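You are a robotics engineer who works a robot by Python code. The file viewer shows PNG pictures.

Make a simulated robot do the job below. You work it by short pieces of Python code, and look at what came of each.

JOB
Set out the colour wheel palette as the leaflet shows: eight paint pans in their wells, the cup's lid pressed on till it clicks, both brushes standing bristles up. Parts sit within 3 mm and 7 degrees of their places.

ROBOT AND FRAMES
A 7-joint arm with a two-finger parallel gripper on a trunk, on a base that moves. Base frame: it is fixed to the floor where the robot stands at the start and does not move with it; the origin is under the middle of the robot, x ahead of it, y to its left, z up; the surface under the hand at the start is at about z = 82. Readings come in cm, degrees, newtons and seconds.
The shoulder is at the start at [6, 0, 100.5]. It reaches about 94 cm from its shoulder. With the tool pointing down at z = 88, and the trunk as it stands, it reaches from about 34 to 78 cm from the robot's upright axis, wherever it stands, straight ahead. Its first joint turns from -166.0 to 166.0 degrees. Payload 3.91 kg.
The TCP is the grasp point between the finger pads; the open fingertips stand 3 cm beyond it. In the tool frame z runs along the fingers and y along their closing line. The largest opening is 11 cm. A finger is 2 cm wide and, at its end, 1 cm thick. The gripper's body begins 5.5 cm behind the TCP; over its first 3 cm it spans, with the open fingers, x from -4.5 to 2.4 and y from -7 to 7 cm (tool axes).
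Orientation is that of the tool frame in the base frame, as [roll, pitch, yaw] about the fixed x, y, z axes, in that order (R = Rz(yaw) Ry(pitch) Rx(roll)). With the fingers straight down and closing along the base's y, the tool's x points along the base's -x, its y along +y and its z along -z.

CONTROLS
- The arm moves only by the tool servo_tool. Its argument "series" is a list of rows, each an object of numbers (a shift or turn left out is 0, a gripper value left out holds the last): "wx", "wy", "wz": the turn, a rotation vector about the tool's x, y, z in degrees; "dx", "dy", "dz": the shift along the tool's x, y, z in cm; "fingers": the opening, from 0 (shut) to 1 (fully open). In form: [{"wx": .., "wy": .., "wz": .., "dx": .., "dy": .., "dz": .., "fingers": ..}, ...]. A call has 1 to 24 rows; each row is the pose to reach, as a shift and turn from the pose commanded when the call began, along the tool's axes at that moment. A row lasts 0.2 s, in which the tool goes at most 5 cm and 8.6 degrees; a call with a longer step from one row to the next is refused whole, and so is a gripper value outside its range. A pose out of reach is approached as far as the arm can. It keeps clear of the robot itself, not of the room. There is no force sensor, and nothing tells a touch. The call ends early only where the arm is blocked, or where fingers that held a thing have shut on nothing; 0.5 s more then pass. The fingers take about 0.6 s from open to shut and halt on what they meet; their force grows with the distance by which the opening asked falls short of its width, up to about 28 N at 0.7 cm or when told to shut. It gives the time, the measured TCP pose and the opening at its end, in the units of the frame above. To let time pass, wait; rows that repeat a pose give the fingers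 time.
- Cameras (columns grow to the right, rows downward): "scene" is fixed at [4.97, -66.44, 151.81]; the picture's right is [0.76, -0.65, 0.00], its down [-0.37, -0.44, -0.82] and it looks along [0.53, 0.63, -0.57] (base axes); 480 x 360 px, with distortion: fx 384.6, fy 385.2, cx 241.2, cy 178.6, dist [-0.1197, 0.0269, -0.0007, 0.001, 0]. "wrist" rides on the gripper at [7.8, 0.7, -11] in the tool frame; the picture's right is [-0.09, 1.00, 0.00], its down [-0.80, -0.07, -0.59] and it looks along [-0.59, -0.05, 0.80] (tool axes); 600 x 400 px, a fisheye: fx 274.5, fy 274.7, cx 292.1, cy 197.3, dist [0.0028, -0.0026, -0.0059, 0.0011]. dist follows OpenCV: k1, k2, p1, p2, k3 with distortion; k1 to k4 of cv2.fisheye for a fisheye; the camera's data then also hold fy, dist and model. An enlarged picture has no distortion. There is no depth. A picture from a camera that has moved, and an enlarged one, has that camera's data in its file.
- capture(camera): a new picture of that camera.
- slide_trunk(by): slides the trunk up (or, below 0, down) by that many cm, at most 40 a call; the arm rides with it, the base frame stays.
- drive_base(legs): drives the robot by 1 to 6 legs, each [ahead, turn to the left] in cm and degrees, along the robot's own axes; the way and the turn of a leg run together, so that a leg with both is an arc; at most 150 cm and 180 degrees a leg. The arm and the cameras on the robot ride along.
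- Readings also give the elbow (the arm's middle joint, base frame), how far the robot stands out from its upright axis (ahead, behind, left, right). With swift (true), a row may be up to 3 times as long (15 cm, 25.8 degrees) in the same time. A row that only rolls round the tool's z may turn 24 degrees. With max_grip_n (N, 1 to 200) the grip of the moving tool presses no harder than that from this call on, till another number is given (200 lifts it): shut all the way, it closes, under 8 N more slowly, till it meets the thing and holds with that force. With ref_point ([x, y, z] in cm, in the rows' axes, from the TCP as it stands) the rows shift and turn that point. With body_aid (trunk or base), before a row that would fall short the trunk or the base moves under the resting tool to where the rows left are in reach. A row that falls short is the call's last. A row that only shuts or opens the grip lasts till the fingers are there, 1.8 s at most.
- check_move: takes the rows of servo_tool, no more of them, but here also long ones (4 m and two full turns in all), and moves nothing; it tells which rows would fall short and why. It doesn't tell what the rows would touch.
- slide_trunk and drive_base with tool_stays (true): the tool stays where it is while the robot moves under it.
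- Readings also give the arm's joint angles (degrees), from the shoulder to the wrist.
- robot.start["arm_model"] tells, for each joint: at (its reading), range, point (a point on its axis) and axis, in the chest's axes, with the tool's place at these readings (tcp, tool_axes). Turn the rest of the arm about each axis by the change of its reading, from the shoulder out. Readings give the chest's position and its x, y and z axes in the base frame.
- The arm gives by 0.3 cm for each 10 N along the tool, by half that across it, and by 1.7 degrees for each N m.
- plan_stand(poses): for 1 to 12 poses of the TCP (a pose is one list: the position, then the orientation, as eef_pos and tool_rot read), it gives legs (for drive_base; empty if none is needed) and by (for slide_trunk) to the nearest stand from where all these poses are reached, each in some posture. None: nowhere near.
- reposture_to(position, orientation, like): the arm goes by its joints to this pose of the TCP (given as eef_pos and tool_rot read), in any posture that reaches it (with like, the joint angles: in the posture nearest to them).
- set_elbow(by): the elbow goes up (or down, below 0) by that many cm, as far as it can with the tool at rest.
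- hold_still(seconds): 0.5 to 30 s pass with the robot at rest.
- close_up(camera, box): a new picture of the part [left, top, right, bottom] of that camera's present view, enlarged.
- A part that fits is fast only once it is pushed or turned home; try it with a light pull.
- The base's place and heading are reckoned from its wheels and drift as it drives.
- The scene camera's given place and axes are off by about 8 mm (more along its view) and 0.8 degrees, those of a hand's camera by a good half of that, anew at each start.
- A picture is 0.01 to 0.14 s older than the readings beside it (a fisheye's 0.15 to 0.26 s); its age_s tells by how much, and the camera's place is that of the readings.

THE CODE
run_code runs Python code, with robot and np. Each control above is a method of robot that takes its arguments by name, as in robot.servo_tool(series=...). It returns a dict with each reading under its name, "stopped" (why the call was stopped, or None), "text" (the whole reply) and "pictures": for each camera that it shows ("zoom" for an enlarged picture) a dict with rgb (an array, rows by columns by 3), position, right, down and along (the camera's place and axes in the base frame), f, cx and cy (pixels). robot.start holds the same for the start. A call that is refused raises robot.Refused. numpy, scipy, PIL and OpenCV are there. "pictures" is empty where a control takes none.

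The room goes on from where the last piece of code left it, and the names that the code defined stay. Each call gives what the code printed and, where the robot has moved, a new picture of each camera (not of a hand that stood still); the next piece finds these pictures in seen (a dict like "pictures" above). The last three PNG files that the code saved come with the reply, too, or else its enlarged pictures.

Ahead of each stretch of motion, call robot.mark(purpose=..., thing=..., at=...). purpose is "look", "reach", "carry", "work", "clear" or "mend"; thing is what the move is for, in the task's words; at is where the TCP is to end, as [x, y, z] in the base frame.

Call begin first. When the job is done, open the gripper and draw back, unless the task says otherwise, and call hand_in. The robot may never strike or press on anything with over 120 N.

Request:
begin()

```text
The code runs in /workdir/runs/start0.
clock: 0.0
eef_pos: [38.19, -6.91, 111.05]
tool_rot: [180.0, 0.1, -180.0]
grip_width: 11.02
joint angles: [9.0, -7.9, -2.8, 115.7, -0.4, 72.2, -11.6]
elbow: [4.73, 0.1, 138.86]
trunk travel left (down, up): [-45.0, 16.0]
robot x, y, heading: [-0.19, -0.14, 0.0]
stands out: [42.9, 25.0, 25.8, 25.8]
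chest position: [-0.01, 0.08, 100.54]
chest axes: [[1.0, 0.0, 0.0], [0.0, 1.0, -0.0001], [0.0, 0.0001, 1.0]]
at 0 s; pictures: scene, wrist
```

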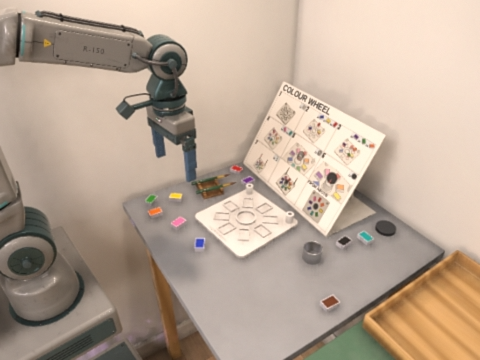

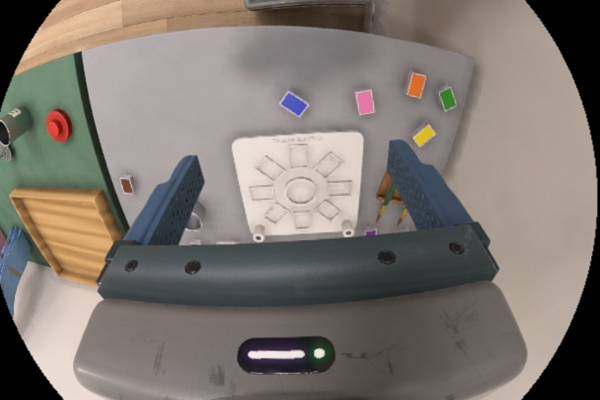

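```python
print(robot.start.keys())
for k,v in robot.start.items():
    if k not in('pictures',): print(k,v)
for k,p in robot.start['pictures'].items():
    print(k,{a:b for a,b in p.items() if a!='rgb'})
r=robot.close_up(camera='scene',box=[235,70,395,240])
z=r['pictures']['zoom'];print(z['rgb'].shape,{a:b for a,b in z.items() if a!='rgb'})
r2=robot.close_up(camera='scene',box=[130,150,310,270])
r3=robot.close_up(camera='scene',box=[280,200,420,320])
```

```text
dict_keys(['stopped', 'text', 'clock', 'eef_pos', 'tool_rot', 'grip_width', 'joint angles', 'elbow', 'trunk travel left (down, up)', 'robot x, y, heading', 'stands out', 'chest position', 'chest axes', 'pictures', 'arm_model'])
stopped None
text clock: 0.0
eef_pos: [38.19, -6.91, 111.05]
tool_rot: [180.0, 0.1, -180.0]
grip_width: 11.02
joint angles: [9.0, -7.9, -2.8, 115.7, -0.4, 72.2, -11.6]
elbow: [4.73, 0.1, 138.86]
trunk travel left (down, up): [-45.0, 16.0]
robot x, y, heading: [-0.19, -0.14, 0.0]
stands out: [42.9, 25.0, 25.8, 25.8]
chest position: [-0.01, 0.08, 100.54]
chest axes: [[1.0, 0.0, 0.0], [0.0, 1.0, -0.0001], [0.0, 0.0001, 1.0]]
clock 0.0
eef_pos [38.19, -6.91, 111.05]
tool_rot [180.0, 0.1, -180.0]
grip_width 11.02
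joint angles [9.0, -7.9, -2.8, 115.7, -0.4, 72.2, -11.6]
elbow [4.73, 0.1, 138.86]
trunk travel left (down, up) [-45.0, 16.0]
robot x, y, heading [-0.19, -0.14, 0.0]
stands out [42.9, 25.0, 25.8, 25.8]
chest position [-0.01, 0.08, 100.54]
chest axes [[1.0, 0.0, 0.0], [0.0, 1.0, -0.0001], [0.0, 0.0001, 1.0]]
arm_model {'at': [9.01, -7.9, -2.77, 115.7, -0.4, 72.19, -11.63], 'range': [[-164.0, 164.0], [-84.0, 118.0], [-147.0, 147.0], [2.0, 147.0], [-164.0, 164.0], [-115.0, 115.0], [-172.0, 172.0]], 'point': [[6.0, -0.01, -15.99], [6.0, -0.01, 0.01], [4.45, 0.24, 11.3], [4.51, 0.04, 38.16], [16.08, -2.37, 38.34], [38.27, -6.93, 31.06], [38.27, -6.93, 24.06]], 'axis': [[0.0, 0.0001, -1.0], [0.1566, 0.9877, 0.0001], [-0.1357, 0.0215, 0.9905], [0.2037, 0.979, 0.0067], [0.9325, -0.1919, -0.3059], [0.2016, 0.9795, 0.0], [0.0, 0.0, -1.0]], 'slides': [False, False, False, False, False, False, False], 'tcp': [38.27, -6.93, 10.56], 'tool_axes': [[-1.0, 0.0, 0.0], [0.0, 1.0, 0.0], [0.0, 0.0, -1.0]]}
scene {'position': array([  4.97, -66.44, 151.81]), 'right': array([ 0.7631, -0.6463,  0.    ]), 'down': array([-0.3705, -0.4374, -0.8194]), 'along': array([ 0.5296,  0.6253, -0.5732]), 'f': 384.6, 'cx': 241.2, 'cy': 178.6, 'fy': 385.2, 'dist': array([-0.1197,  0.0269, -0.0007,  0.001 ,  0.    ]), 'model': 'radial', 'age_s': 0.065}
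wrist {'position': array([ 30.38,  -6.12, 122.01]), 'right': array([ 8.760e-02,  9.961e-01, -5.000e-04]), 'down': array([ 0.8008, -0.0701,  0.5949]), 'along': array([ 0.5926, -0.0525, -0.8038]), 'f': 274.5, 'cx': 292.1, 'cy': 197.3, 'fy': 274.7, 'dist': array([ 0.0028, -0.0026, -0.0059,  0.0011]), 'model': 'fisheye', 'age_s': 0.213}
(358, 480, 3) {'position': array([  4.97, -66.44, 151.81]), 'right': array([ 0.7631, -0.6463,  0.    ]), 'down': array([-0.3705, -0.4374, -0.8194]), 'along': array([ 0.5296,  0.6253, -0.5732]), 'f': 791.4, 'cx': 83.7, 'cy': 229.2, 'age_s': 0.065}
at 0 s; pictures: 002_zoom.png, 003_zoom.png, 004_zoom.png
```

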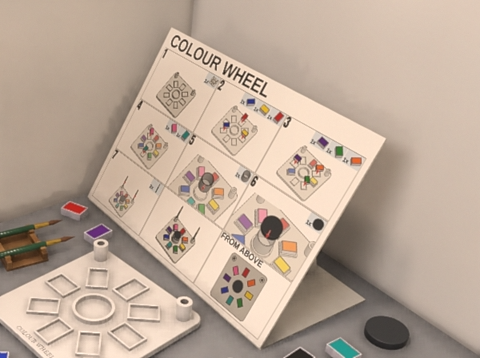

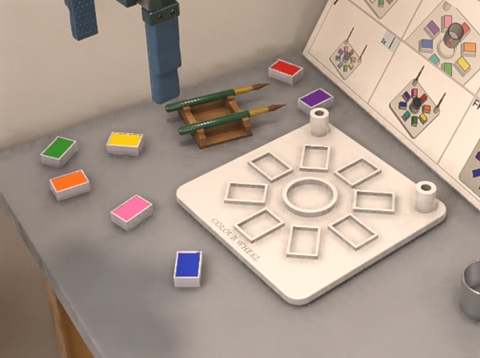

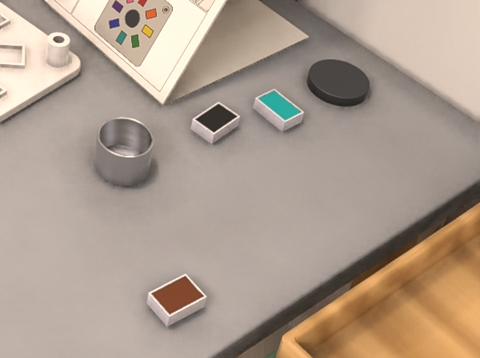

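```python
Z={}
def cu(cam,box,name=None):
    r=robot.close_up(camera=cam,box=box); z=r['pictures']['zoom']
    if name: Z[name]=z
    return z
cu('scene',[270,90,340,145],'l1');cu('scene',[315,115,385,170],'l2');cu('scene',[285,178,355,233],'l3')
```

```text
at 0 s; pictures: 005_zoom.png, 006_zoom.png, 007_zoom.png
```

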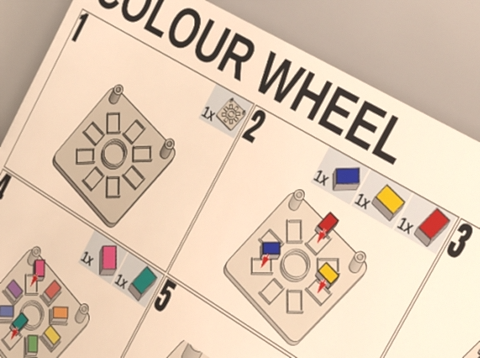

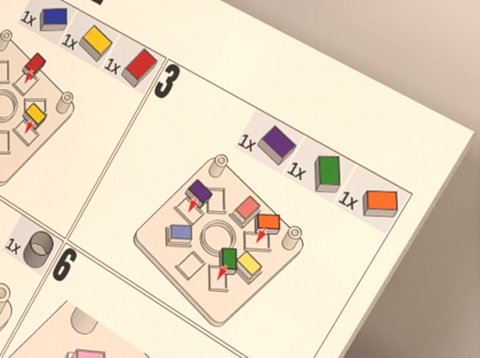

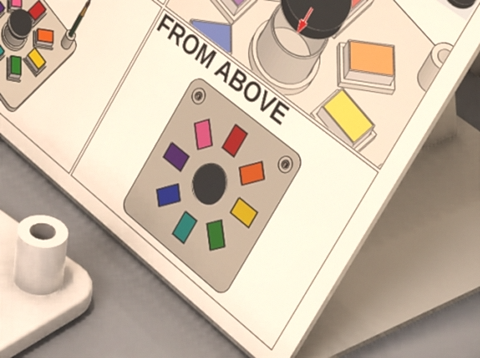

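```python
cu('scene',[255,120,325,175],'l4');cu('scene',[295,150,365,205],'l5');cu('scene',[240,148,310,203],'l6')
```

```text
at 0 s; pictures: 008_zoom.png, 009_zoom.png, 010_zoom.png
```

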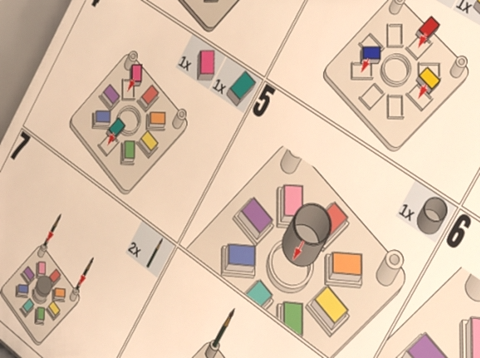

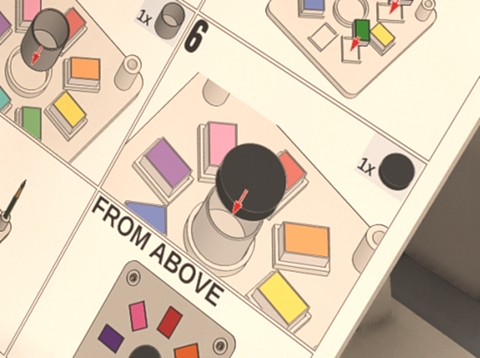

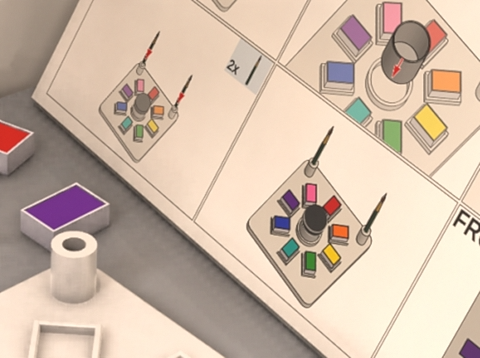

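```python
z=cu('wrist',[215,120,385,250],'w_pal');print(z['rgb'].shape,{a:b for a,b in z.items() if a!='rgb'})
cu('wrist',[340,60,475,160],'w_pans');cu('wrist',[350,160,440,245],'w_br')
```

```text
(600, 600, 3) {'position': array([ 30.38,  -6.12, 122.01]), 'right': array([ 8.760e-02,  9.961e-01, -5.000e-04]), 'down': array([ 0.8008, -0.0701,  0.5949]), 'along': array([ 0.5926, -0.0525, -0.8038]), 'f': 910.9, 'cx': 270.2, 'cy': 345.0, 'age_s': 0.213}
at 0 s; pictures: 011_zoom.png, 012_zoom.png, 013_zoom.png
```

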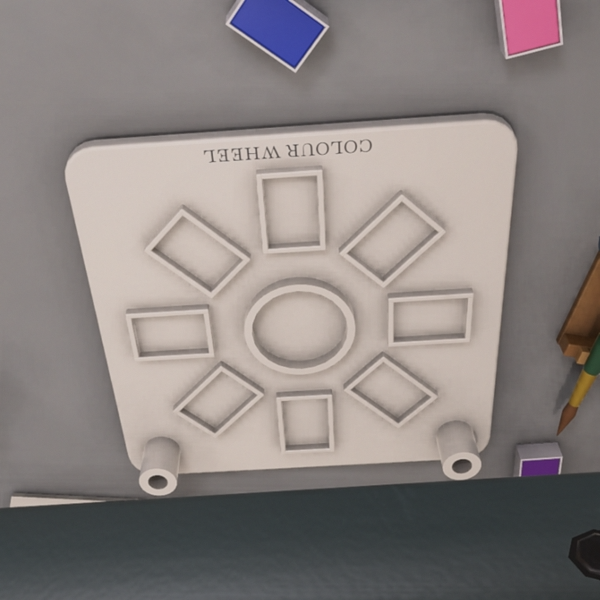

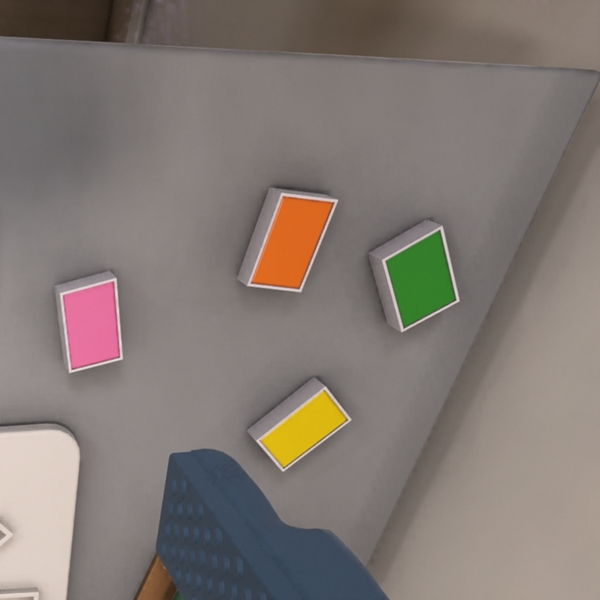

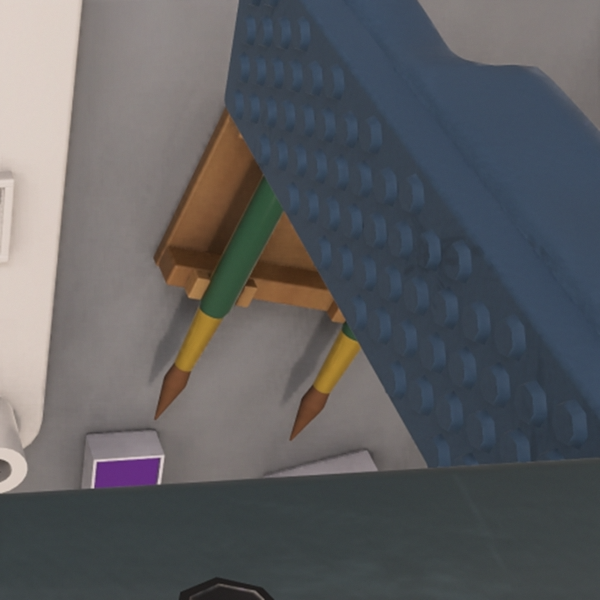

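```python
import cv2
from PIL import Image, ImageDraw
from scipy.spatial.transform import Rotation as Rot
from scipy.optimize import least_squares
np.set_printoptions(precision=3,suppress=True,linewidth=160)
def camR(p): return np.array([p['right'],p['down'],p['along']]).T
def ray(p,uv):
    uv=np.array(uv,float).reshape(-1,1,2)
    K=np.array([[p['f'],0,p['cx']],[0,p.get('fy',p['f']),p['cy']],[0,0,1.]])
    m=p.get('model')
    if m=='fisheye': n=cv2.fisheye.undistortPoints(uv,K,np.array(p['dist']).reshape(4,1))
    elif m=='radial': n=cv2.undistortPoints(uv,K,np.array(p['dist']))
    else: n=cv2.undistortPoints(uv,K,None)
    n=n.reshape(-1,2); d=np.c_[n,np.ones(len(n))]@camR(p).T
    return d/np.linalg.norm(d,axis=1,keepdims=True)
def onz(p,uv,z):
    d=ray(p,uv); o=np.array(p['position']); t=(z-o[2])/d[:,2]
    return (o+d*t[:,None]).squeeze()
def proj(p,X):
    X=np.array(X,float).reshape(-1,3); c=(X-p['position'])@camR(p)
    m=p.get('model'); x=c[:,0]/c[:,2];y=c[:,1]/c[:,2]
    if m=='fisheye':
        r=np.hypot(c[:,0],c[:,1]); th=np.arctan2(r,c[:,2]);k=p['dist']
        td=th*(1+k[0]*th**2+k[1]*th**4+k[2]*th**6+k[3]*th**8); x=c[:,0]/np.maximum(r,1e-9)*td;y=c[:,1]/np.maximum(r,1e-9)*td
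    elif m=='radial':
        k1,k2,p1,p2,k3=p['dist'];r2=x*x+y*y;f=1+k1*r2+k2*r2**2+k3*r2**3
        x,y=x*f+2*p1*x*y+p2*(r2+2*x*x), y*f+p1*(r2+2*y*y)+2*p2*x*y
    return np.c_[x*p['f']+p['cx'],y*p.get('fy',p['f'])+p['cy']]
def tri(*obs):
    A=np.zeros((3,3));b=np.zeros(3);L=[]
    for p,uv in obs:
        d=ray(p,uv)[0];M=np.eye(3)-np.outer(d,d);A+=M;b+=M@p['position'];L.append((M,p['position']))
    X=np.linalg.solve(A,b)
    return X,[round(float(np.linalg.norm(M@(X-o))),2) for M,o in L]
def ortho(p,cx,cy,z,half=10,ppc=30):
    n=int(2*half*ppc); v,u=np.mgrid[0:n,0:n]
    X=np.stack([cx+half-(v+.5)/ppc, cy+half-(u+.5)/ppc, np.full(u.shape,z,float)],-1).reshape(-1,3)
    uv=proj(p,X).reshape(n,n,2).astype(np.float32)
    return cv2.remap(np.ascontiguousarray(p['rgb']),uv[...,0],uv[...,1],cv2.INTER_CUBIC)
def save(a,n): Image.fromarray(np.asarray(a).astype(np.uint8)).save(n)
cu('scene',[190,175,304,260],'s_pal');cu('scene',[185,155,265,215],'s_br');cu('scene',[135,180,215,255],'s_pans')
S0=robot.start['pictures']['scene'];W0=robot.start['pictures']['wrist']
```

```text
at 0 s; pictures: 014_zoom.png, 015_zoom.png, 016_zoom.png
```

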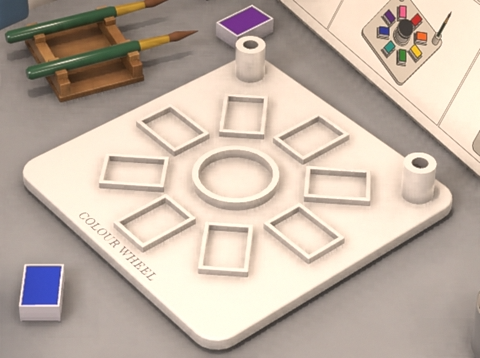

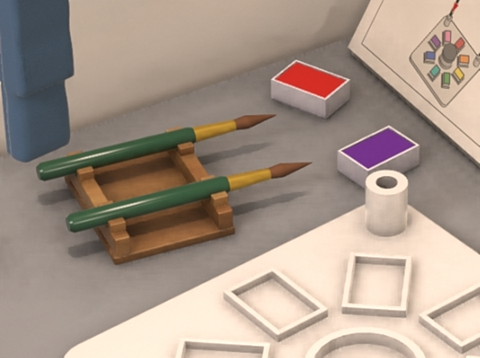

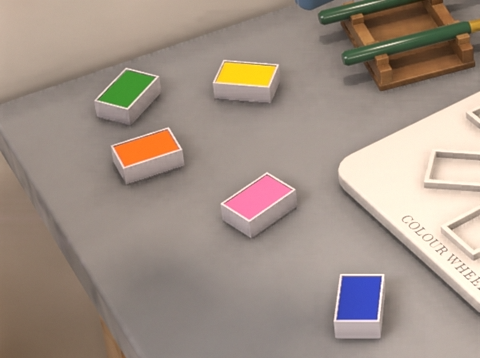

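```python
sp,wp=Z['s_pal'],Z['w_pal']
for n,a,b in [('postL',(250.5,44),(460,466)),('postR',(420.5,162.5),(157.5,482)),('ring',(235.5,174),(300,330)),('well_near_c1',(115,232),(321,175)),('well_near_c2',(141,250.5),(257,178))]:
    print(n,tri((sp,a),(wp,b)))
for n,a,b in [('pink',(259,198),(91.5,324.5)),('orange',(146,148),(292,243)),('green',(127,88),(420,278)),('yellow',(246,73),(304,429))]:
    print(n,tri((Z['s_pans'],a),(Z['w_pans'],b)))
for n,a,b in [('tip1',(312,163),(155,420)),('tip2',(276,115),(290,441)),('fer1',(228,183),(211,313)),('fer1b',(270,174),(180,368)),('fer2b',(236,125),(318,391))]:
    print(n,tri((Z['s_br'],a),(Z['w_br'],b)))
save(ortho(S0,55,-10,83,35,14),'o1.png');save(ortho(W0,55,-10,83,35,14),'o2.png')
```

```text
postL (array([65.418,  1.017, 86.292]), [0.22, 0.22])
postR (array([ 65.272, -15.427,  86.217]), [0.21, 0.21])
ring (array([57.184, -6.979, 84.193]), [0.21, 0.21])
well_near_c1 (array([48.893, -5.37 , 83.145]), [0.47, 0.47])
well_near_c2 (array([48.575, -8.32 , 83.799]), [0.37, 0.37])
pink (array([42.362,  3.606, 83.41 ]), [0.11, 0.11])
orange (array([39.767, 11.776, 83.263]), [0.11, 0.11])
green (array([41.69 , 17.506, 83.335]), [0.07, 0.07])
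yellow (array([48.133, 14.075, 83.373]), [0.14, 0.14])
tip1 (array([65.368,  6.643, 84.405]), [0.27, 0.27])
tip2 (array([66.672, 11.162, 84.431]), [0.27, 0.27])
fer1 (array([60.988,  7.934, 84.459]), [0.25, 0.25])
fer1b (array([63.102,  7.196, 84.477]), [0.28, 0.28])
fer2b (array([64.463, 11.708, 84.492]), [0.28, 0.28])
at 0 s; pictures: o1.png, o2.png
```

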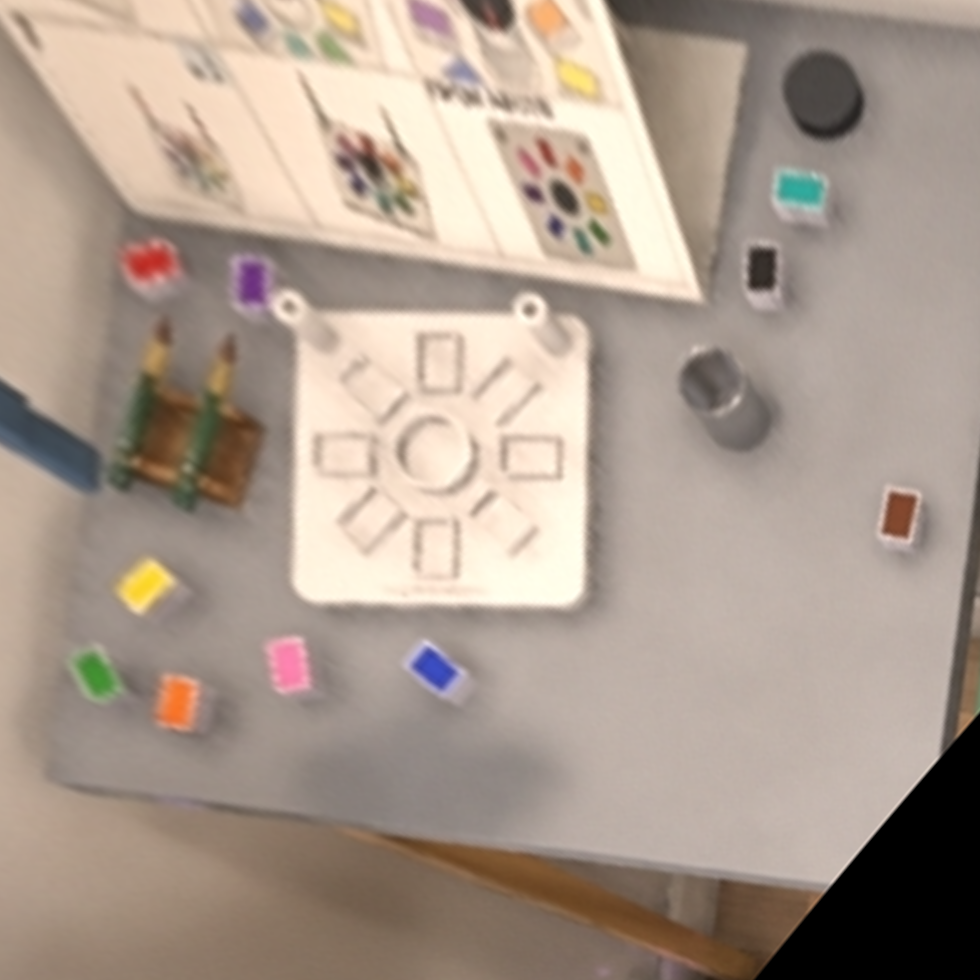

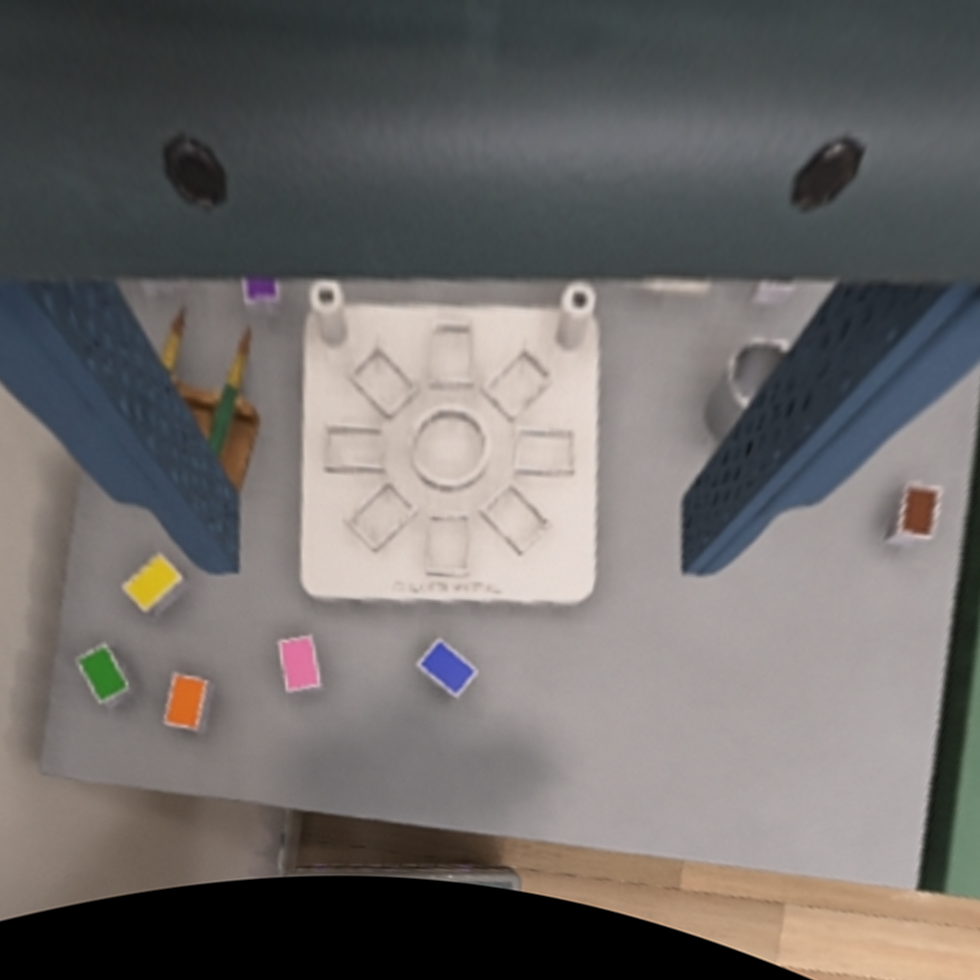

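```python
cu('wrist',[264,74,324,134],'w_blue');cu('wrist',[245,135,355,245],'w_wells');cu('scene',[292,228,342,272],'s_cup')
for k in ['w_blue','w_wells','s_cup']: print(Z[k]['f'],Z[k]['cx'],Z[k]['cy'])
```

```text
2238.3 282.7 1103.9
1450.7 255.4 340.8
3053.9 -368.7 -393.6
at 0 s; pictures: 017_zoom.png, 018_zoom.png, 019_zoom.png
```

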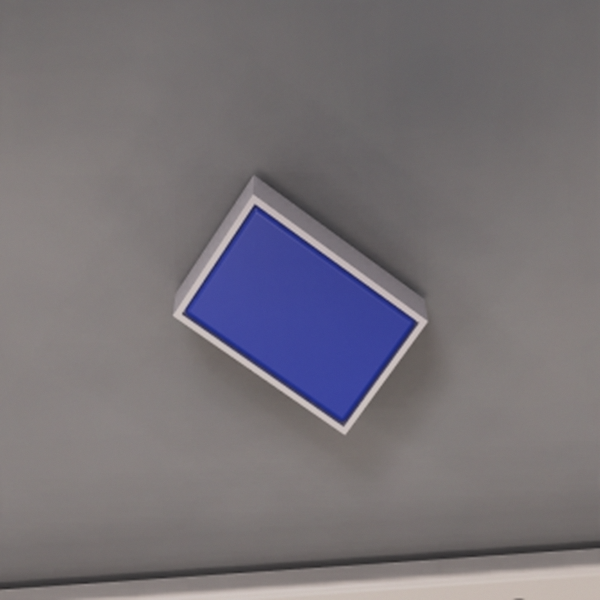

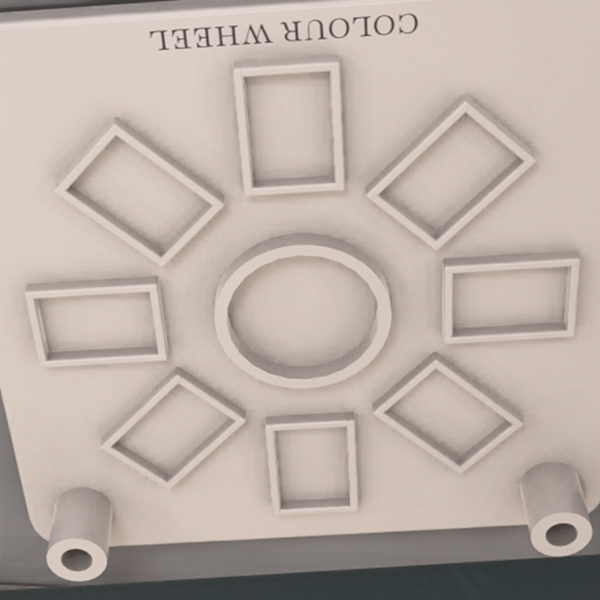

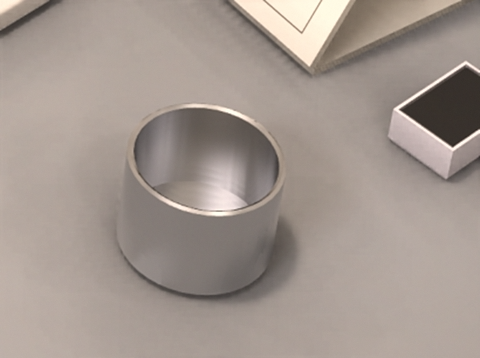

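```python
from scipy.ndimage import map_coordinates, gaussian_filter
def Rz(a):
    a=np.radians(a);return np.array([[np.cos(a),-np.sin(a),0],[np.sin(a),np.cos(a),0],[0,0,1.]])
def rect_e(a,b,n=8,sgn=1,m=0.8):
    # points, bright-side normals (sgn=+1: bright inside)
    t=np.linspace(-m,m,n);P=[];N=[]
    for s in(1,-1):
        P+=[[s*a,b*k,0] for k in t];N+=[[-s*sgn,0,0]]*n
        P+=[[a*k,s*b,0] for k in t];N+=[[0,-s*sgn,0]]*n
    return np.array(P,float),np.array(N,float)
def circ_e(r,n=32,sgn=1):
    t=np.arange(n)*2*np.pi/n;u=np.c_[np.cos(t),np.sin(t),0*t];return r*u,-sgn*u
PD=dict(R=6.7,ao=2.07,bo=1.48,ai=1.87,bi=1.28,ri=2.35,ro=2.72,rz=0.2,px=8.2,py=8.2,pz=2.6,pi=0.55,po=1.1)
def pal_local(d):
    P=[];N=[]
    for k in range(8):
        M=Rz(45*k)
        for a,b,s in((d['ao'],d['bo'],1),(d['ai'],d['bi'],-1)):
            p,n=rect_e(a,b,6,s,0.75);P.append((p+[d['R'],0,0])@M.T);N.append(n@M.T)
    for r,s in((d['ro'],1),(d['ri'],-1)):
        p,n=circ_e(r,36,s);P.append(p+[0,0,d['rz']]);N.append(n)
    for sy in(1,-1):
        for r,s in((d['po'],1),(d['pi'],-1)):
            p,n=circ_e(r,20,s);P.append(p+[d['px'],sy*d['py'],d['pz']]);N.append(n)
    return np.vstack(P),np.vstack(N)
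ND=dict(a=1.8,b=1.2,w=0.12)
def pan_local(d):
    p,n=rect_e(d['a'],d['b'],12,1,.85);p2,n2=rect_e(d['a']-d['w'],d['b']-d['w'],12,-1,.85)
    return np.vstack([p,p2]),np.vstack([n,n2])
def place(PN,q):
    M=Rz(q[3])
    if len(q)>4: M=M@Rot.from_euler('xy',q[4:6],degrees=True).as_matrix()
    return PN[0]@M.T+np.array(q[:3]),PN[1]@M.T
def gray(p):
    if '_g' not in p:
        p['_g']=gaussian_filter(p['rgb'].astype(float).min(2),0.8)
    return p['_g']
def find_edges(p,P,N,rng=5,thr=2.5,white=True,up=(0,0,1)):
    g=gray(p);uv=proj(p,P);T=np.cross(N,up)
    t=proj(p,P+.01*T)-uv;t/=np.linalg.norm(t,axis=1,keepdims=True)
    n=np.c_[-t[:,1],t[:,0]];n*=np.sign(((proj(p,P+.01*N)-uv)*n).sum(1))[:,None]
    s=np.arange(-rng,rng+.01,.25);pts=uv[:,None]+s[None,:,None]*n[:,None]
    v=np.mean([map_coordinates(g,[(pts+k*t[:,None])[...,1],(pts+k*t[:,None])[...,0]],order=3,mode='nearest') for k in(-2,-1,0,1,2)],0)
    gr=np.gradient(v,.25,axis=1);i=gr.argmax(1);ok=(i>0)&(i<len(s)-1);i=np.clip(i,1,len(s)-2);ar=np.arange(len(i))
    a,b,c=gr[ar,i-1],gr[ar,i],gr[ar,i+1];off=s[i]+.25*np.clip(.5*(a-c)/np.minimum(a-2*b+c,-1e-9),-1,1)
    q=uv+off[:,None]*n;H,W=g.shape
    ok&=(b>thr)&(q[:,0]>4)&(q[:,0]<W-5)&(q[:,1]>4)&(q[:,1]<H-5)&(((P-p['position'])@p['along'])>1)
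    if white:
        qq=np.clip(np.round(q+2*n),0,[W-1,H-1]).astype(int);col=p['rgb'][qq[:,1],qq[:,0]].astype(float)
        ok&=(col.min(1)>105)
    return np.where(ok)[0],q[ok],n[ok]
def eres(p,P,E): return ((proj(p,P[E[0]])-E[1])*E[2]).sum(1)
def overlay(p,P,name,E=None,sc=2):
    im=Image.fromarray(p['rgb']).resize((p['rgb'].shape[1]*sc,p['rgb'].shape[0]*sc),Image.BICUBIC);d=ImageDraw.Draw(im)
    if E is not None:
        for u,v in (E[1]+.5)*sc-.5: d.ellipse([u-2,v-2,u+2,v+2],outline=(0,255,0))
    for u,v in (proj(p,P)+.5)*sc-.5: d.ellipse([u-1,v-1,u+1,v+1],fill=(255,0,0))
    im.save(name)
w=Z['w_wells']
pts={'nearwell':[(233,69),(340,62),(345,190),(245,196)],'farwell':[(265,425),(355,420),(358,511),(273,516)],'L':[(443,265),(581,258),(574,337),(445,343)],'R':[(25,292),(159,284),(168,360),(40,367)],'posts':[(561,534),(77,559)]}
for k,v in pts.items(): X=onz(w,v,83.4);print(k,X[:,:2].round(2).tolist(),X.mean(0))
print(onz(w,pts['posts'],86.0))
X=onz(Z['w_blue'],[(254,195),(428,321),(345,434),(173,316)],83.3);print(X,X.mean(0),np.linalg.norm(X-np.roll(X,1,0),axis=1))
```

```text
nearwell [[48.99, -8.43], [49.04, -5.32], [53.34, -5.39], [53.28, -8.47]] [51.165 -6.904 83.4  ]
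farwell [[62.48, -8.63], [62.53, -5.52], [66.82, -5.61], [66.8, -8.7]] [64.658 -7.113 83.4  ]
L [[56.37, -2.42], [56.49, 1.95], [59.61, 1.86], [59.48, -2.39]] [57.988 -0.251 83.4  ]
R [[56.24, -15.89], [56.31, -11.53], [59.39, -11.62], [59.3, -15.94]] [ 57.81  -13.745  83.4  ]
posts [[68.62, 1.77], [68.34, -16.15]] [68.48  -7.192 83.4  ]
[[ 66.043   1.234  86.   ]
 [ 65.786 -15.474  86.   ]]
[[40.241 -7.483 83.3  ]
 [42.552 -4.717 83.3  ]
 [44.39  -6.27  83.3  ]
 [42.087 -9.048 83.3  ]] [42.318 -6.879 83.3  ] [2.42  3.604 2.406 3.609]
at 0 s; pictures: none, as the robot has not moved
```

```python
PD.update(R=6.75,ao=2.15,bo=1.55,ai=1.95,bi=1.35,px=8.1,py=8.35)
PAL=np.array([57.9,-7.0,83.4,-0.8])
keys=list(PD)
def fit_pal_full(p,q,d):
    x=np.r_[q[[0,1,3]],[d[k] for k in keys]]
    def mk(x):
        dd=dict(zip(keys,x[3:]));dd['px']=dd['py'];return dd,np.array([x[0],x[1],q[2],x[2]])
    for rng in(12,6,3):
        dd,qq=mk(x);P,N=place(pal_local(dd),qq);E=find_edges(p,P,N,rng)
        s=least_squares(lambda x:eres(p,place(pal_local(mk(x)[0]),mk(x)[1])[0],E),x,loss='soft_l1',f_scale=.5);x=s.x
    dd,qq=mk(x);print(len(E[0]),np.std(s.fun));overlay(p,place(pal_local(dd),qq)[0],'ov.png',E);return dd,qq
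PD,PAL=fit_pal_full(w,PAL,PD);print(PAL,{k:round(float(v),3) for k,v in PD.items()})
# heights by vertical edges
def vh(p,top,bot,z):
    X=onz(p,top,z);zs=np.linspace(z-8,z,801);uv=proj(p,[[X[0],X[1],k] for k in zs]);e=np.linalg.norm(uv-bot,axis=1);return round(z-zs[e.argmin()],2),round(e.min(),1)
print('pan h',vh(Z['w_blue'],(254,195),(254,175),83.3),vh(Z['s_cup'],(452,149),(447,179),83.3))
print('well h',vh(w,(265,425),(266,416),83.4))
c=Z['s_cup']
X=onz(c,[(127,150),(286,168),(195,103),(218,216.5)],85.7);print(X)
print('cup h',vh(c,(212,216.5),(201,295),85.7))
# leaflet, walls
for n,uv in [('leaf foot L',(243.5,163)),('leaf foot R',(326,236)),('table NL',(123,203)),('table FR',(444,251)),]:
    print(n,onz(S0,uv,82.1))
```

```text
529 0.3831503012457858
[57.885 -7.028 83.4   -0.825] {'R': 6.751, 'ao': 2.146, 'bo': 1.543, 'ai': 1.882, 'bi': 1.274, 'ri': 2.465, 'ro': 2.87, 'rz': 0.272, 'px': 8.472, 'py': 8.472, 'pz': 2.172, 'pi': 0.543, 'po': 1.058}
pan h (np.float64(1.27), np.float64(0.8)) (np.float64(1.31), np.float64(1.4))
well h (np.float64(0.49), np.float64(1.0))
[[ 58.986 -25.753  85.7  ]
 [ 62.055 -29.333  85.7  ]
 [ 62.074 -25.744  85.7  ]
 [ 58.994 -29.321  85.7  ]]
cup h (np.float64(3.34), np.float64(1.2))
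leaf foot L [75.862 16.068 82.1  ]
leaf foot R [ 69.39  -24.804  82.1  ]
table NL [34.848 22.496 82.1  ]
table FR [ 88.118 -48.72   82.1  ]
at 0 s; pictures: ov.png
```

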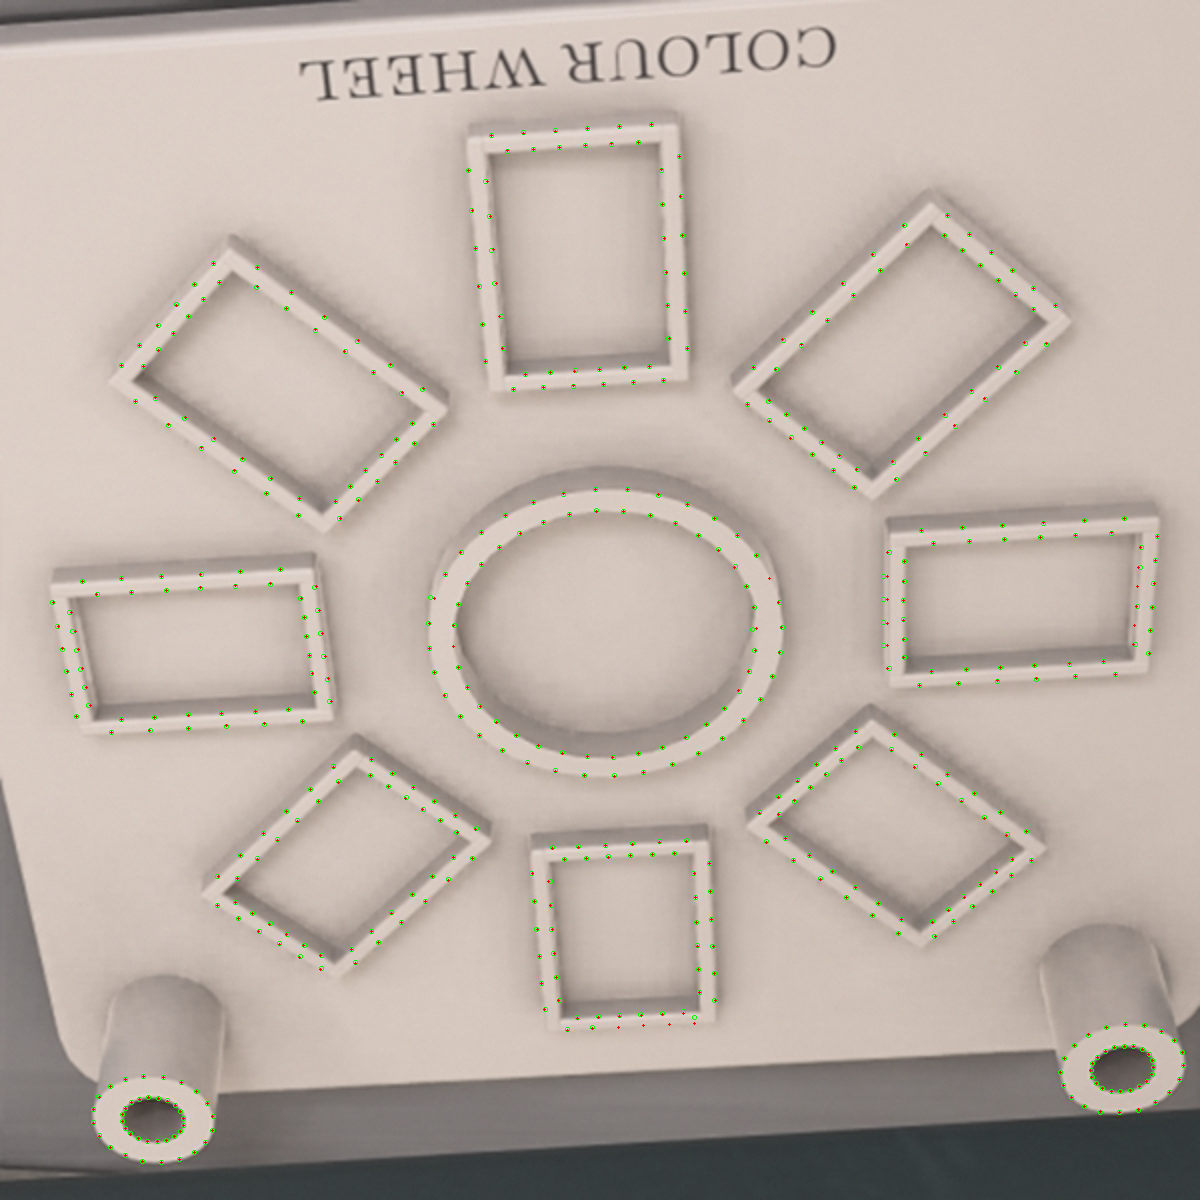

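```python
cu('scene',[100,260,230,360],'s_floor');cu('wrist',[330,0,430,70],'w_floor');cu('scene',[100,30,260,190],'s_hand')
```

```text
at 0 s; pictures: 020_zoom.png, 021_zoom.png, 022_zoom.png
```

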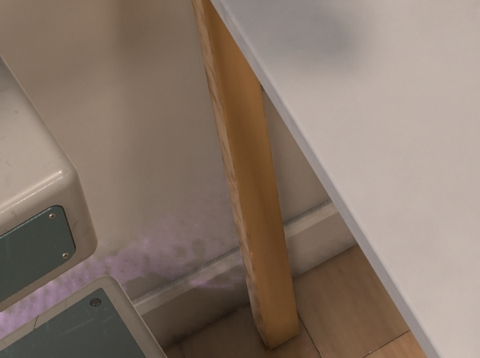

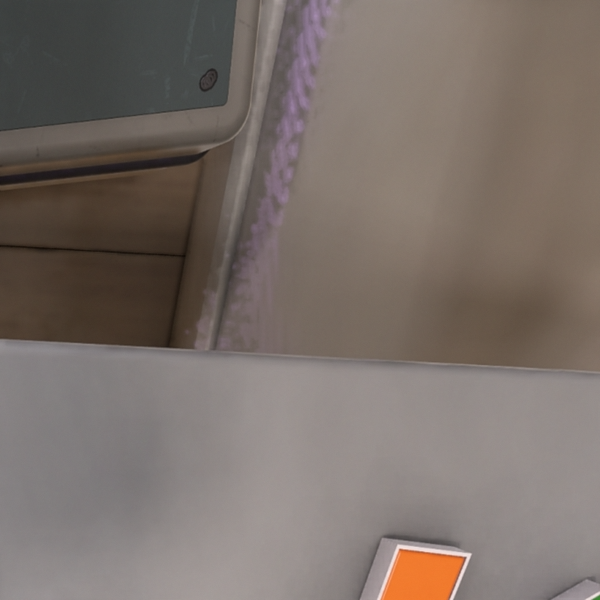

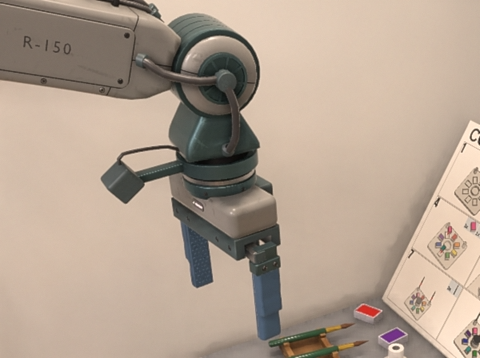

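```python
cu('wrist',[130,140,240,250],'w_fL');cu('wrist',[365,130,475,240],'w_fR');cu('scene',[220,0,480,280],'s_corner')
```

```text
at 0 s; pictures: 023_zoom.png, 024_zoom.png, 025_zoom.png
```

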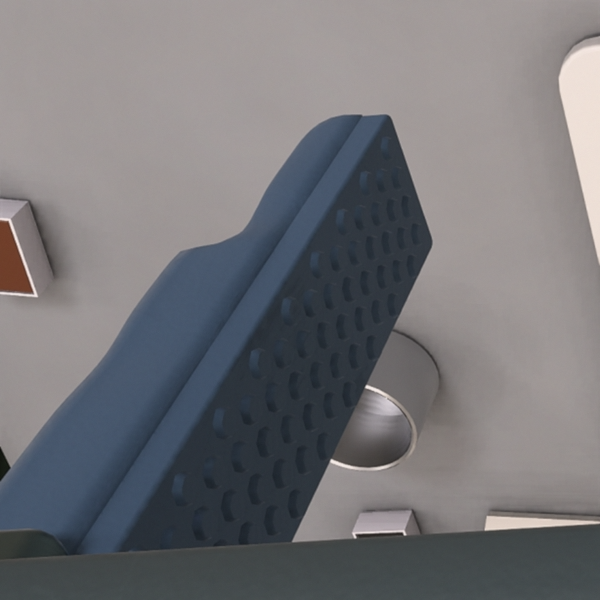

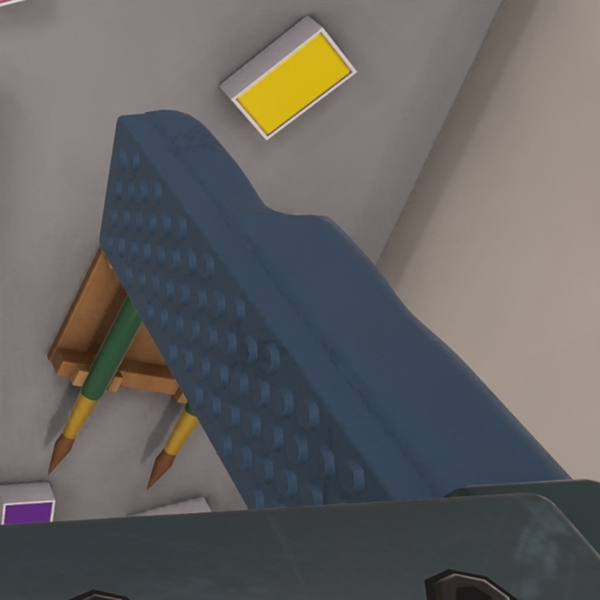

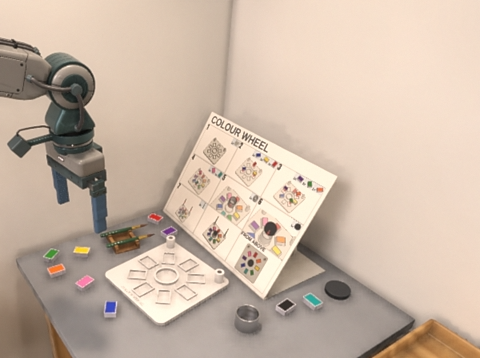

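```python
print('skirt scene',onz(Z['s_floor'],[(167,347),(250,306),(298,277),(355,246)],0))
print('skirt wrist',onz(Z['w_floor'],[(203,165),(169,345)],0))
# leaflet: top corners lie in vertical planes through the foot corners
c=Z['s_corner']
FL=onz(S0,(243.5,163),82.1);FR=onz(S0,(326,236),82.1);u=(FL-FR)/np.linalg.norm(FL-FR)
for F,uv in((FL,(209,112)),(FR,(338,178))):
    d=ray(c,uv)[0];t=((F-c['position'])@u)/(d@u);T=c['position']+t*d;print(F,T,T-F)
def Rtool(r): return Rot.from_euler('xyz',r['tool_rot'],degrees=True).as_matrix()
R0=Rtool(robot.start);p0=np.array(robot.start['eef_pos'])
print('cam in tool',R0.T@(W0['position']-p0),R0.T@camR(W0))
for nm,sy,o in(('w_fL',-1,[(389,114),(433,243)]),('w_fR',1,[(118,116),(99,241)])):
    X=np.array([[1,5.51*sy,3],[-1,5.51*sy,3]])@R0.T+p0
    print(proj(Z[nm],X),o,(onz(Z[nm],o,p0[2]-3)-p0)@R0)
X=np.array([[1,-6.5,3],[-1,-6.5,3],[1,5.5,3],[-1,5.5,3],[7.8,.7,-11]])@R0.T+p0
print(proj(Z['s_hand'],X))
```

```text
skirt scene [[28.257 25.003  0.   ]
 [38.786 23.056  0.   ]
 [45.546 22.5    0.   ]
 [53.648 21.399  0.   ]]
skirt wrist [[23.709 25.298  0.   ]
 [35.868 23.599  0.   ]]
[75.862 16.068 82.1  ] [ 89.463  13.914 108.016] [13.601 -2.154 25.916]
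[ 69.39  -24.804  82.1  ] [ 84.454 -27.19  107.481] [15.065 -2.386 25.381]
cam in tool [  7.791   0.79  -10.974] [[-0.088 -0.802 -0.591]
 [ 0.996 -0.07  -0.053]
 [ 0.001 -0.594  0.805]]
[[389.343 123.094]
 [433.553 253.556]] [(389, 114), (433, 243)] [[ 1.126 -5.474  2.998]
 [-0.832 -5.469  3.001]]
[[ 91.24  124.496]
 [ 74.429 252.951]] [(118, 116), (99, 241)] [[ 1.092  5.849  2.998]
 [-0.831  5.838  3.001]]
[[270.6   341.119]
 [288.765 332.879]
 [202.162 287.495]
 [219.564 280.668]
 [138.669 194.053]]
at 0 s; pictures: none, as the robot has not moved
```

```python
RD=np.diag([-1.,1,-1])
def Rpose(psi,tilt=0.):
    # psi: turn about base z from start orientation; tilt>0 leans the hand's body toward its camera side (tool +x)
    return Rz(psi)@RD@Rot.from_euler('y',-tilt,degrees=True).as_matrix()
CMD=dict(p=np.array([38.23,-6.9,111.06]),R=RD.copy(),f=1.0)
LOG=[];LAST=robot.start
def rows_for(poses):
    rows=[]
    for p,R,f in poses:
        d=CMD['R'].T@(p-CMD['p']);w=Rot.from_matrix(CMD['R'].T@R).as_rotvec(degrees=True)
        rows.append(dict(dx=float(d[0]),dy=float(d[1]),dz=float(d[2]),wx=float(w[0]),wy=float(w[1]),wz=float(w[2]),fingers=float(np.clip(f,0,1))))
    return rows
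def send(poses,**kw):
    global LAST
    for i in range(0,len(poses),24):
        ch=poses[i:i+24];r=robot.servo_tool(series=rows_for(ch),**kw);LAST=r
        CMD.update(p=np.array(ch[-1][0],float),R=ch[-1][1].copy(),f=ch[-1][2])
        e=np.array(r['eef_pos'])-CMD['p'];er=Rot.from_matrix(Rtool(r)@CMD['R'].T).as_rotvec(degrees=True)
        LOG.append((CMD['p'].copy(),CMD['R'].copy(),e,er))
        print('t',r['clock'],'pos',r['eef_pos'],'err',e,er,'grip',r['grip_width'],'stopped',r['stopped'],'q',r['joint angles'])
        if r['stopped']: print(r['text']);raise RuntimeError('stopped')
    return r
def sstep(x): x=np.clip(x,0,1);return x*x*(3-2*x)
def plan(pts,R1=None,f1=None,rw=(0,1),fw=(0,.8),v=4.0,wv=8.0,blend=3.0,Rfun=None,ramp=2.5):
    # flowing path through via points (corners rounded); the turn runs over the share rw of the way
    pts=[CMD['p']]+[np.array(p,float) for p in pts];R0=CMD['R'];R1=R0 if R1 is None else R1;f0=CMD['f'];f1=f0 if f1 is None else f1
    D=[pts[0]]
    for i in range(1,len(pts)-1):
        a,b,c=pts[i-1:i+2];la,lc=np.linalg.norm(a-b),np.linalg.norm(c-b)
        A=b+(a-b)/la*min(blend,la*(.7 if i==1 else .5));C=b+(c-b)/lc*min(blend,lc*(.7 if i==len(pts)-2 else .5))
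        D+=[(1-t)**2*A+2*t*(1-t)*b+t*t*C for t in np.linspace(0,1,20)]
    D=np.array(D+[pts[-1]]);L=np.r_[0,np.cumsum(np.linalg.norm(np.diff(D,axis=0),axis=1)+1e-9)]
    s=np.linspace(0,1,601);P=np.stack([np.interp(s*L[-1],L,D[:,k]) for k in range(3)],1)
    rv=Rot.from_matrix(R1@R0.T).as_rotvec()
    if Rfun is None: Rfun=lambda u:Rot.from_rotvec(rv*u).as_matrix()@R0
    uf=lambda s:sstep((s-rw[0])/(rw[1]-rw[0]))
    Rs=Rot.from_matrix(np.array([Rfun(uf(k)) for k in s]));da=np.degrees((Rs[1:]*Rs[:-1].inv()).magnitude())
    c=np.r_[0,np.cumsum(((np.linalg.norm(np.diff(P,axis=0),axis=1)/v)**4+(da/wv)**4)**.25+1e-9)]
    n=max(2,int(np.ceil(c[-1]+min(ramp,c[-1]))));k=np.arange(n)+.5;sp=np.minimum(1,np.minimum(k,n-k)/ramp)
    while sp.sum()<c[-1]*sp.max(): n+=1;k=np.arange(n)+.5;sp=np.minimum(1,np.minimum(k,n-k)/ramp)
    ss=np.interp(np.cumsum(sp)/sp.sum()*c[-1],c,s);ss[-1]=1
    return [(np.array([np.interp(k,s,P[:,j]) for j in range(3)]),Rfun(uf(k)),f0+(f1-f0)*float(np.clip((k-fw[0])/(fw[1]-fw[0]),0,1))) for k in ss]
def fit_pan(p,q,free=(0,1,3),rngs=(14,6,3),name=None,d=None):
    q=np.array(q,float);free=list(free);L=pan_local(d or ND)
    def mk(x): qq=q.copy();qq[free]=x;return qq
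    x=q[free]
    for rng in rngs:
        P,N=place(L,mk(x));E=find_edges(p,P,N,rng)
        s=least_squares(lambda x:eres(p,place(L,mk(x))[0],E),x,loss='cauchy',f_scale=max(.5,rng/5));x=s.x
    if name: overlay(p,place(L,mk(x))[0],name,E,1)
    return mk(x),len(E[0]),round(float(np.median(abs(s.fun))),2)
HUE=dict(blue=(108,125,90),yellow=(19,32,130),red=(-6,4,150),purple=(132,152,90),green=(45,72,100),orange=(6,15,160),pink=(160,174,70),teal=(80,98,90))
def blob(p,col,near,z):
    h=cv2.cvtColor(np.ascontiguousarray(p['rgb']),cv2.COLOR_RGB2HSV).astype(int);a,b,s=HUE[col]
    m=(((h[...,0]-a)%180)<=(b-a))&(h[...,1]>s)&(h[...,2]>70)
    if col=='blue': m&=(h[...,0]>112)
    m=cv2.morphologyEx(m.astype(np.uint8),cv2.MORPH_OPEN,np.ones((3,3),np.uint8))
    best=None
    for c in cv2.findContours(m,cv2.RETR_EXTERNAL,cv2.CHAIN_APPROX_NONE)[0]:
        if len(c)<20: continue
        X=onz(p,c.reshape(-1,2),z);(x,y),(w,hh),an=cv2.minAreaRect(X[:,:2].astype(np.float32))
        if w<hh: w,hh,an=hh,w,an+90
        e=np.hypot(x-near[0],y-near[1])+abs(w-3.3)+abs(hh-2.1)
        if best is None or e<best[0]: best=(e,np.array([x,y,z,(an+90)%180-90]),w,hh)
    return best[1]
PANS={}
for col,near,im in[('blue',(42.3,-6.9),'w_blue'),('pink',(42.4,3.6),'w_pans'),('orange',(39.8,11.8),'w_pans'),('green',(41.7,17.5),'w_pans'),('yellow',(48,14),'w_pans')]:
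    q=blob(Z[im],col,near,83.3);r=fit_pan(Z[im],q,rngs=(3,2));PANS[col]=r[0];print(col,r)
cu('scene',[330,208,410,262],'s_far')
for col,near,im in[('red',(71,14),'s_br'),('purple',(69.5,7),'s_br'),('teal',(76,-32),'s_far')]:
    q=blob(Z[im],col,near,83.3);r=fit_pan(Z[im],q,rngs=(3,2));PANS[col]=r[0];print(col,r)
q=PANS['blue'];tgt=[q[0],q[1],89.3]
pl=plan([tgt],Rpose(q[3]),4.4/11,rw=(0,.95))
robot.mark(purpose='reach',thing='blue paint pan',at=[q[0],q[1],85.6])
r=send(pl)
```

```text
blue (array([42.293, -6.898, 83.3  , 50.038]), 84, 0.61)
pink (array([42.587,  3.621, 83.3  , 10.126]), 96, 0.48)
orange (array([ 39.876,  11.686,  83.3  , -11.195]), 96, 0.43)
green (array([41.868, 17.572, 83.3  , 28.513]), 96, 0.42)
yellow (array([ 48.361,  14.087,  83.3  , -47.422]), 94, 0.27)
red (array([ 70.91 ,  13.704,  83.3  , -74.125]), 91, 0.47)
purple (array([69.494,  6.471, 83.3  ,  0.224]), 95, 0.38)
teal (array([ 76.113, -32.399,  83.3  ,  80.916]), 96, 0.32)
t 2.6 pos [42.31, -6.64, 89.3] err [0.017 0.258 0.   ] [-0.217  0.052 -0.138] grip 4.37 stopped None q [8.8, 15.2, -1.8, 129.5, 0.5, 35.3, -60.8]
at 3 s; pictures: scene, wrist, 026_zoom.png
```

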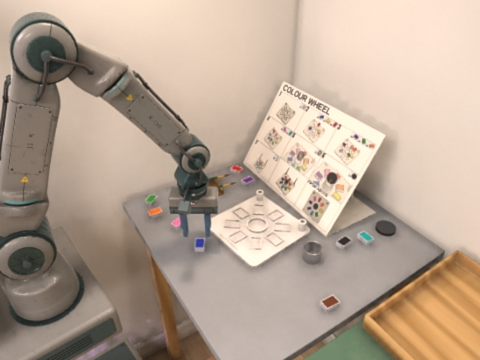

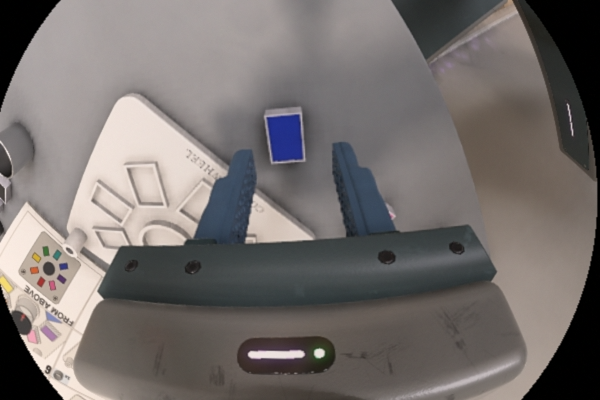

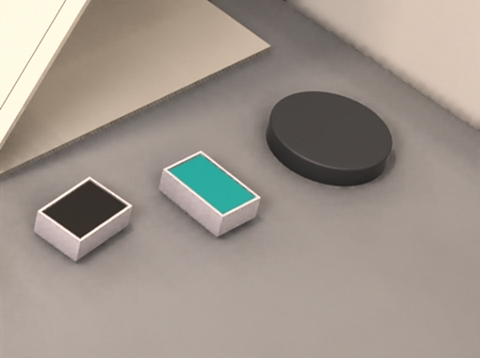

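```python
print(LAST['text'])
r=robot.close_up(camera='wrist',box=[225,85,360,220]);print(r['text']);a=r['pictures']['zoom'];Z['v1_pan']=a
b=cu('wrist',[60,130,230,270],'v1_pal');c=cu('scene',[150,140,250,260],'v1_s')
print({k:v for k,v in a.items() if k!='rgb'});print({k:v for k,v in seen['wrist'].items() if k!='rgb'});print(LAST['pictures'].keys())
R1=Rtool(LAST);print(R1.T@(a['position']-np.array(LAST['eef_pos'])),R1.T@camR(a))
q=blob(a,'blue',PANS['blue'],83.3);print(q);print(fit_pan(a,q,rngs=(6,3)));print(fit_pan(a,q,free=(0,1,2,3),rngs=(6,4,4)))
```

```text
clock: 2.6
eef_pos: [42.31, -6.64, 89.3]
tool_rot: [-179.9, -0.2, -130.1]
grip_width: 4.37
joint angles: [8.8, 15.2, -1.8, 129.5, 0.5, 35.3, -60.8]
elbow: [19.36, -2.21, 136.4]
joints allow a turn about the tool's z of: [290.0, -170.0]
trunk travel left (down, up): [-45.0, 16.0]
robot x, y, heading: [-0.19, -0.14, 0.0]
stands out: [48.1, 25.0, 25.8, 25.8]
chest position: [0.0, 0.07, 100.54]
chest axes: [[1.0, 0.0, -0.0001], [0.0, 1.0, 0.0], [0.0001, 0.0, 1.0]]
4.10 times; it has an f, cx and cy of its own
{'position': array([ 36.79, -12.1 , 100.4 ]), 'right': array([-0.705,  0.709, -0.001]), 'down': array([0.571, 0.569, 0.592]), 'along': array([ 0.421,  0.417, -0.806]), 'f': 1126.2, 'cx': 298.0, 'cy': 501.5, 'age_s': 0.191}
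{'position': array([ 36.81, -12.1 , 100.39]), 'right': array([-0.706,  0.709, -0.001]), 'down': array([0.571, 0.569, 0.592]), 'along': array([ 0.42 ,  0.417, -0.806]), 'f': 274.5, 'cx': 292.1, 'cy': 197.3, 'fy': 274.7, 'dist': array([ 0.003, -0.003, -0.006,  0.001]), 'model': 'fisheye', 'age_s': 0.191}
dict_keys([])
[  7.771   0.686 -11.074] [[-0.088 -0.801 -0.593]
 [ 0.996 -0.071 -0.052]
 [-0.001 -0.595  0.804]]
[42.55  -6.992 83.3   49.978]
(array([42.521, -6.986, 83.3  , 49.981]), 48, 0.25)
(array([42.432, -7.098, 83.71 , 49.995]), 96, 0.26)
at 3 s; pictures: 029_zoom.png, 030_zoom.png, 031_zoom.png
```

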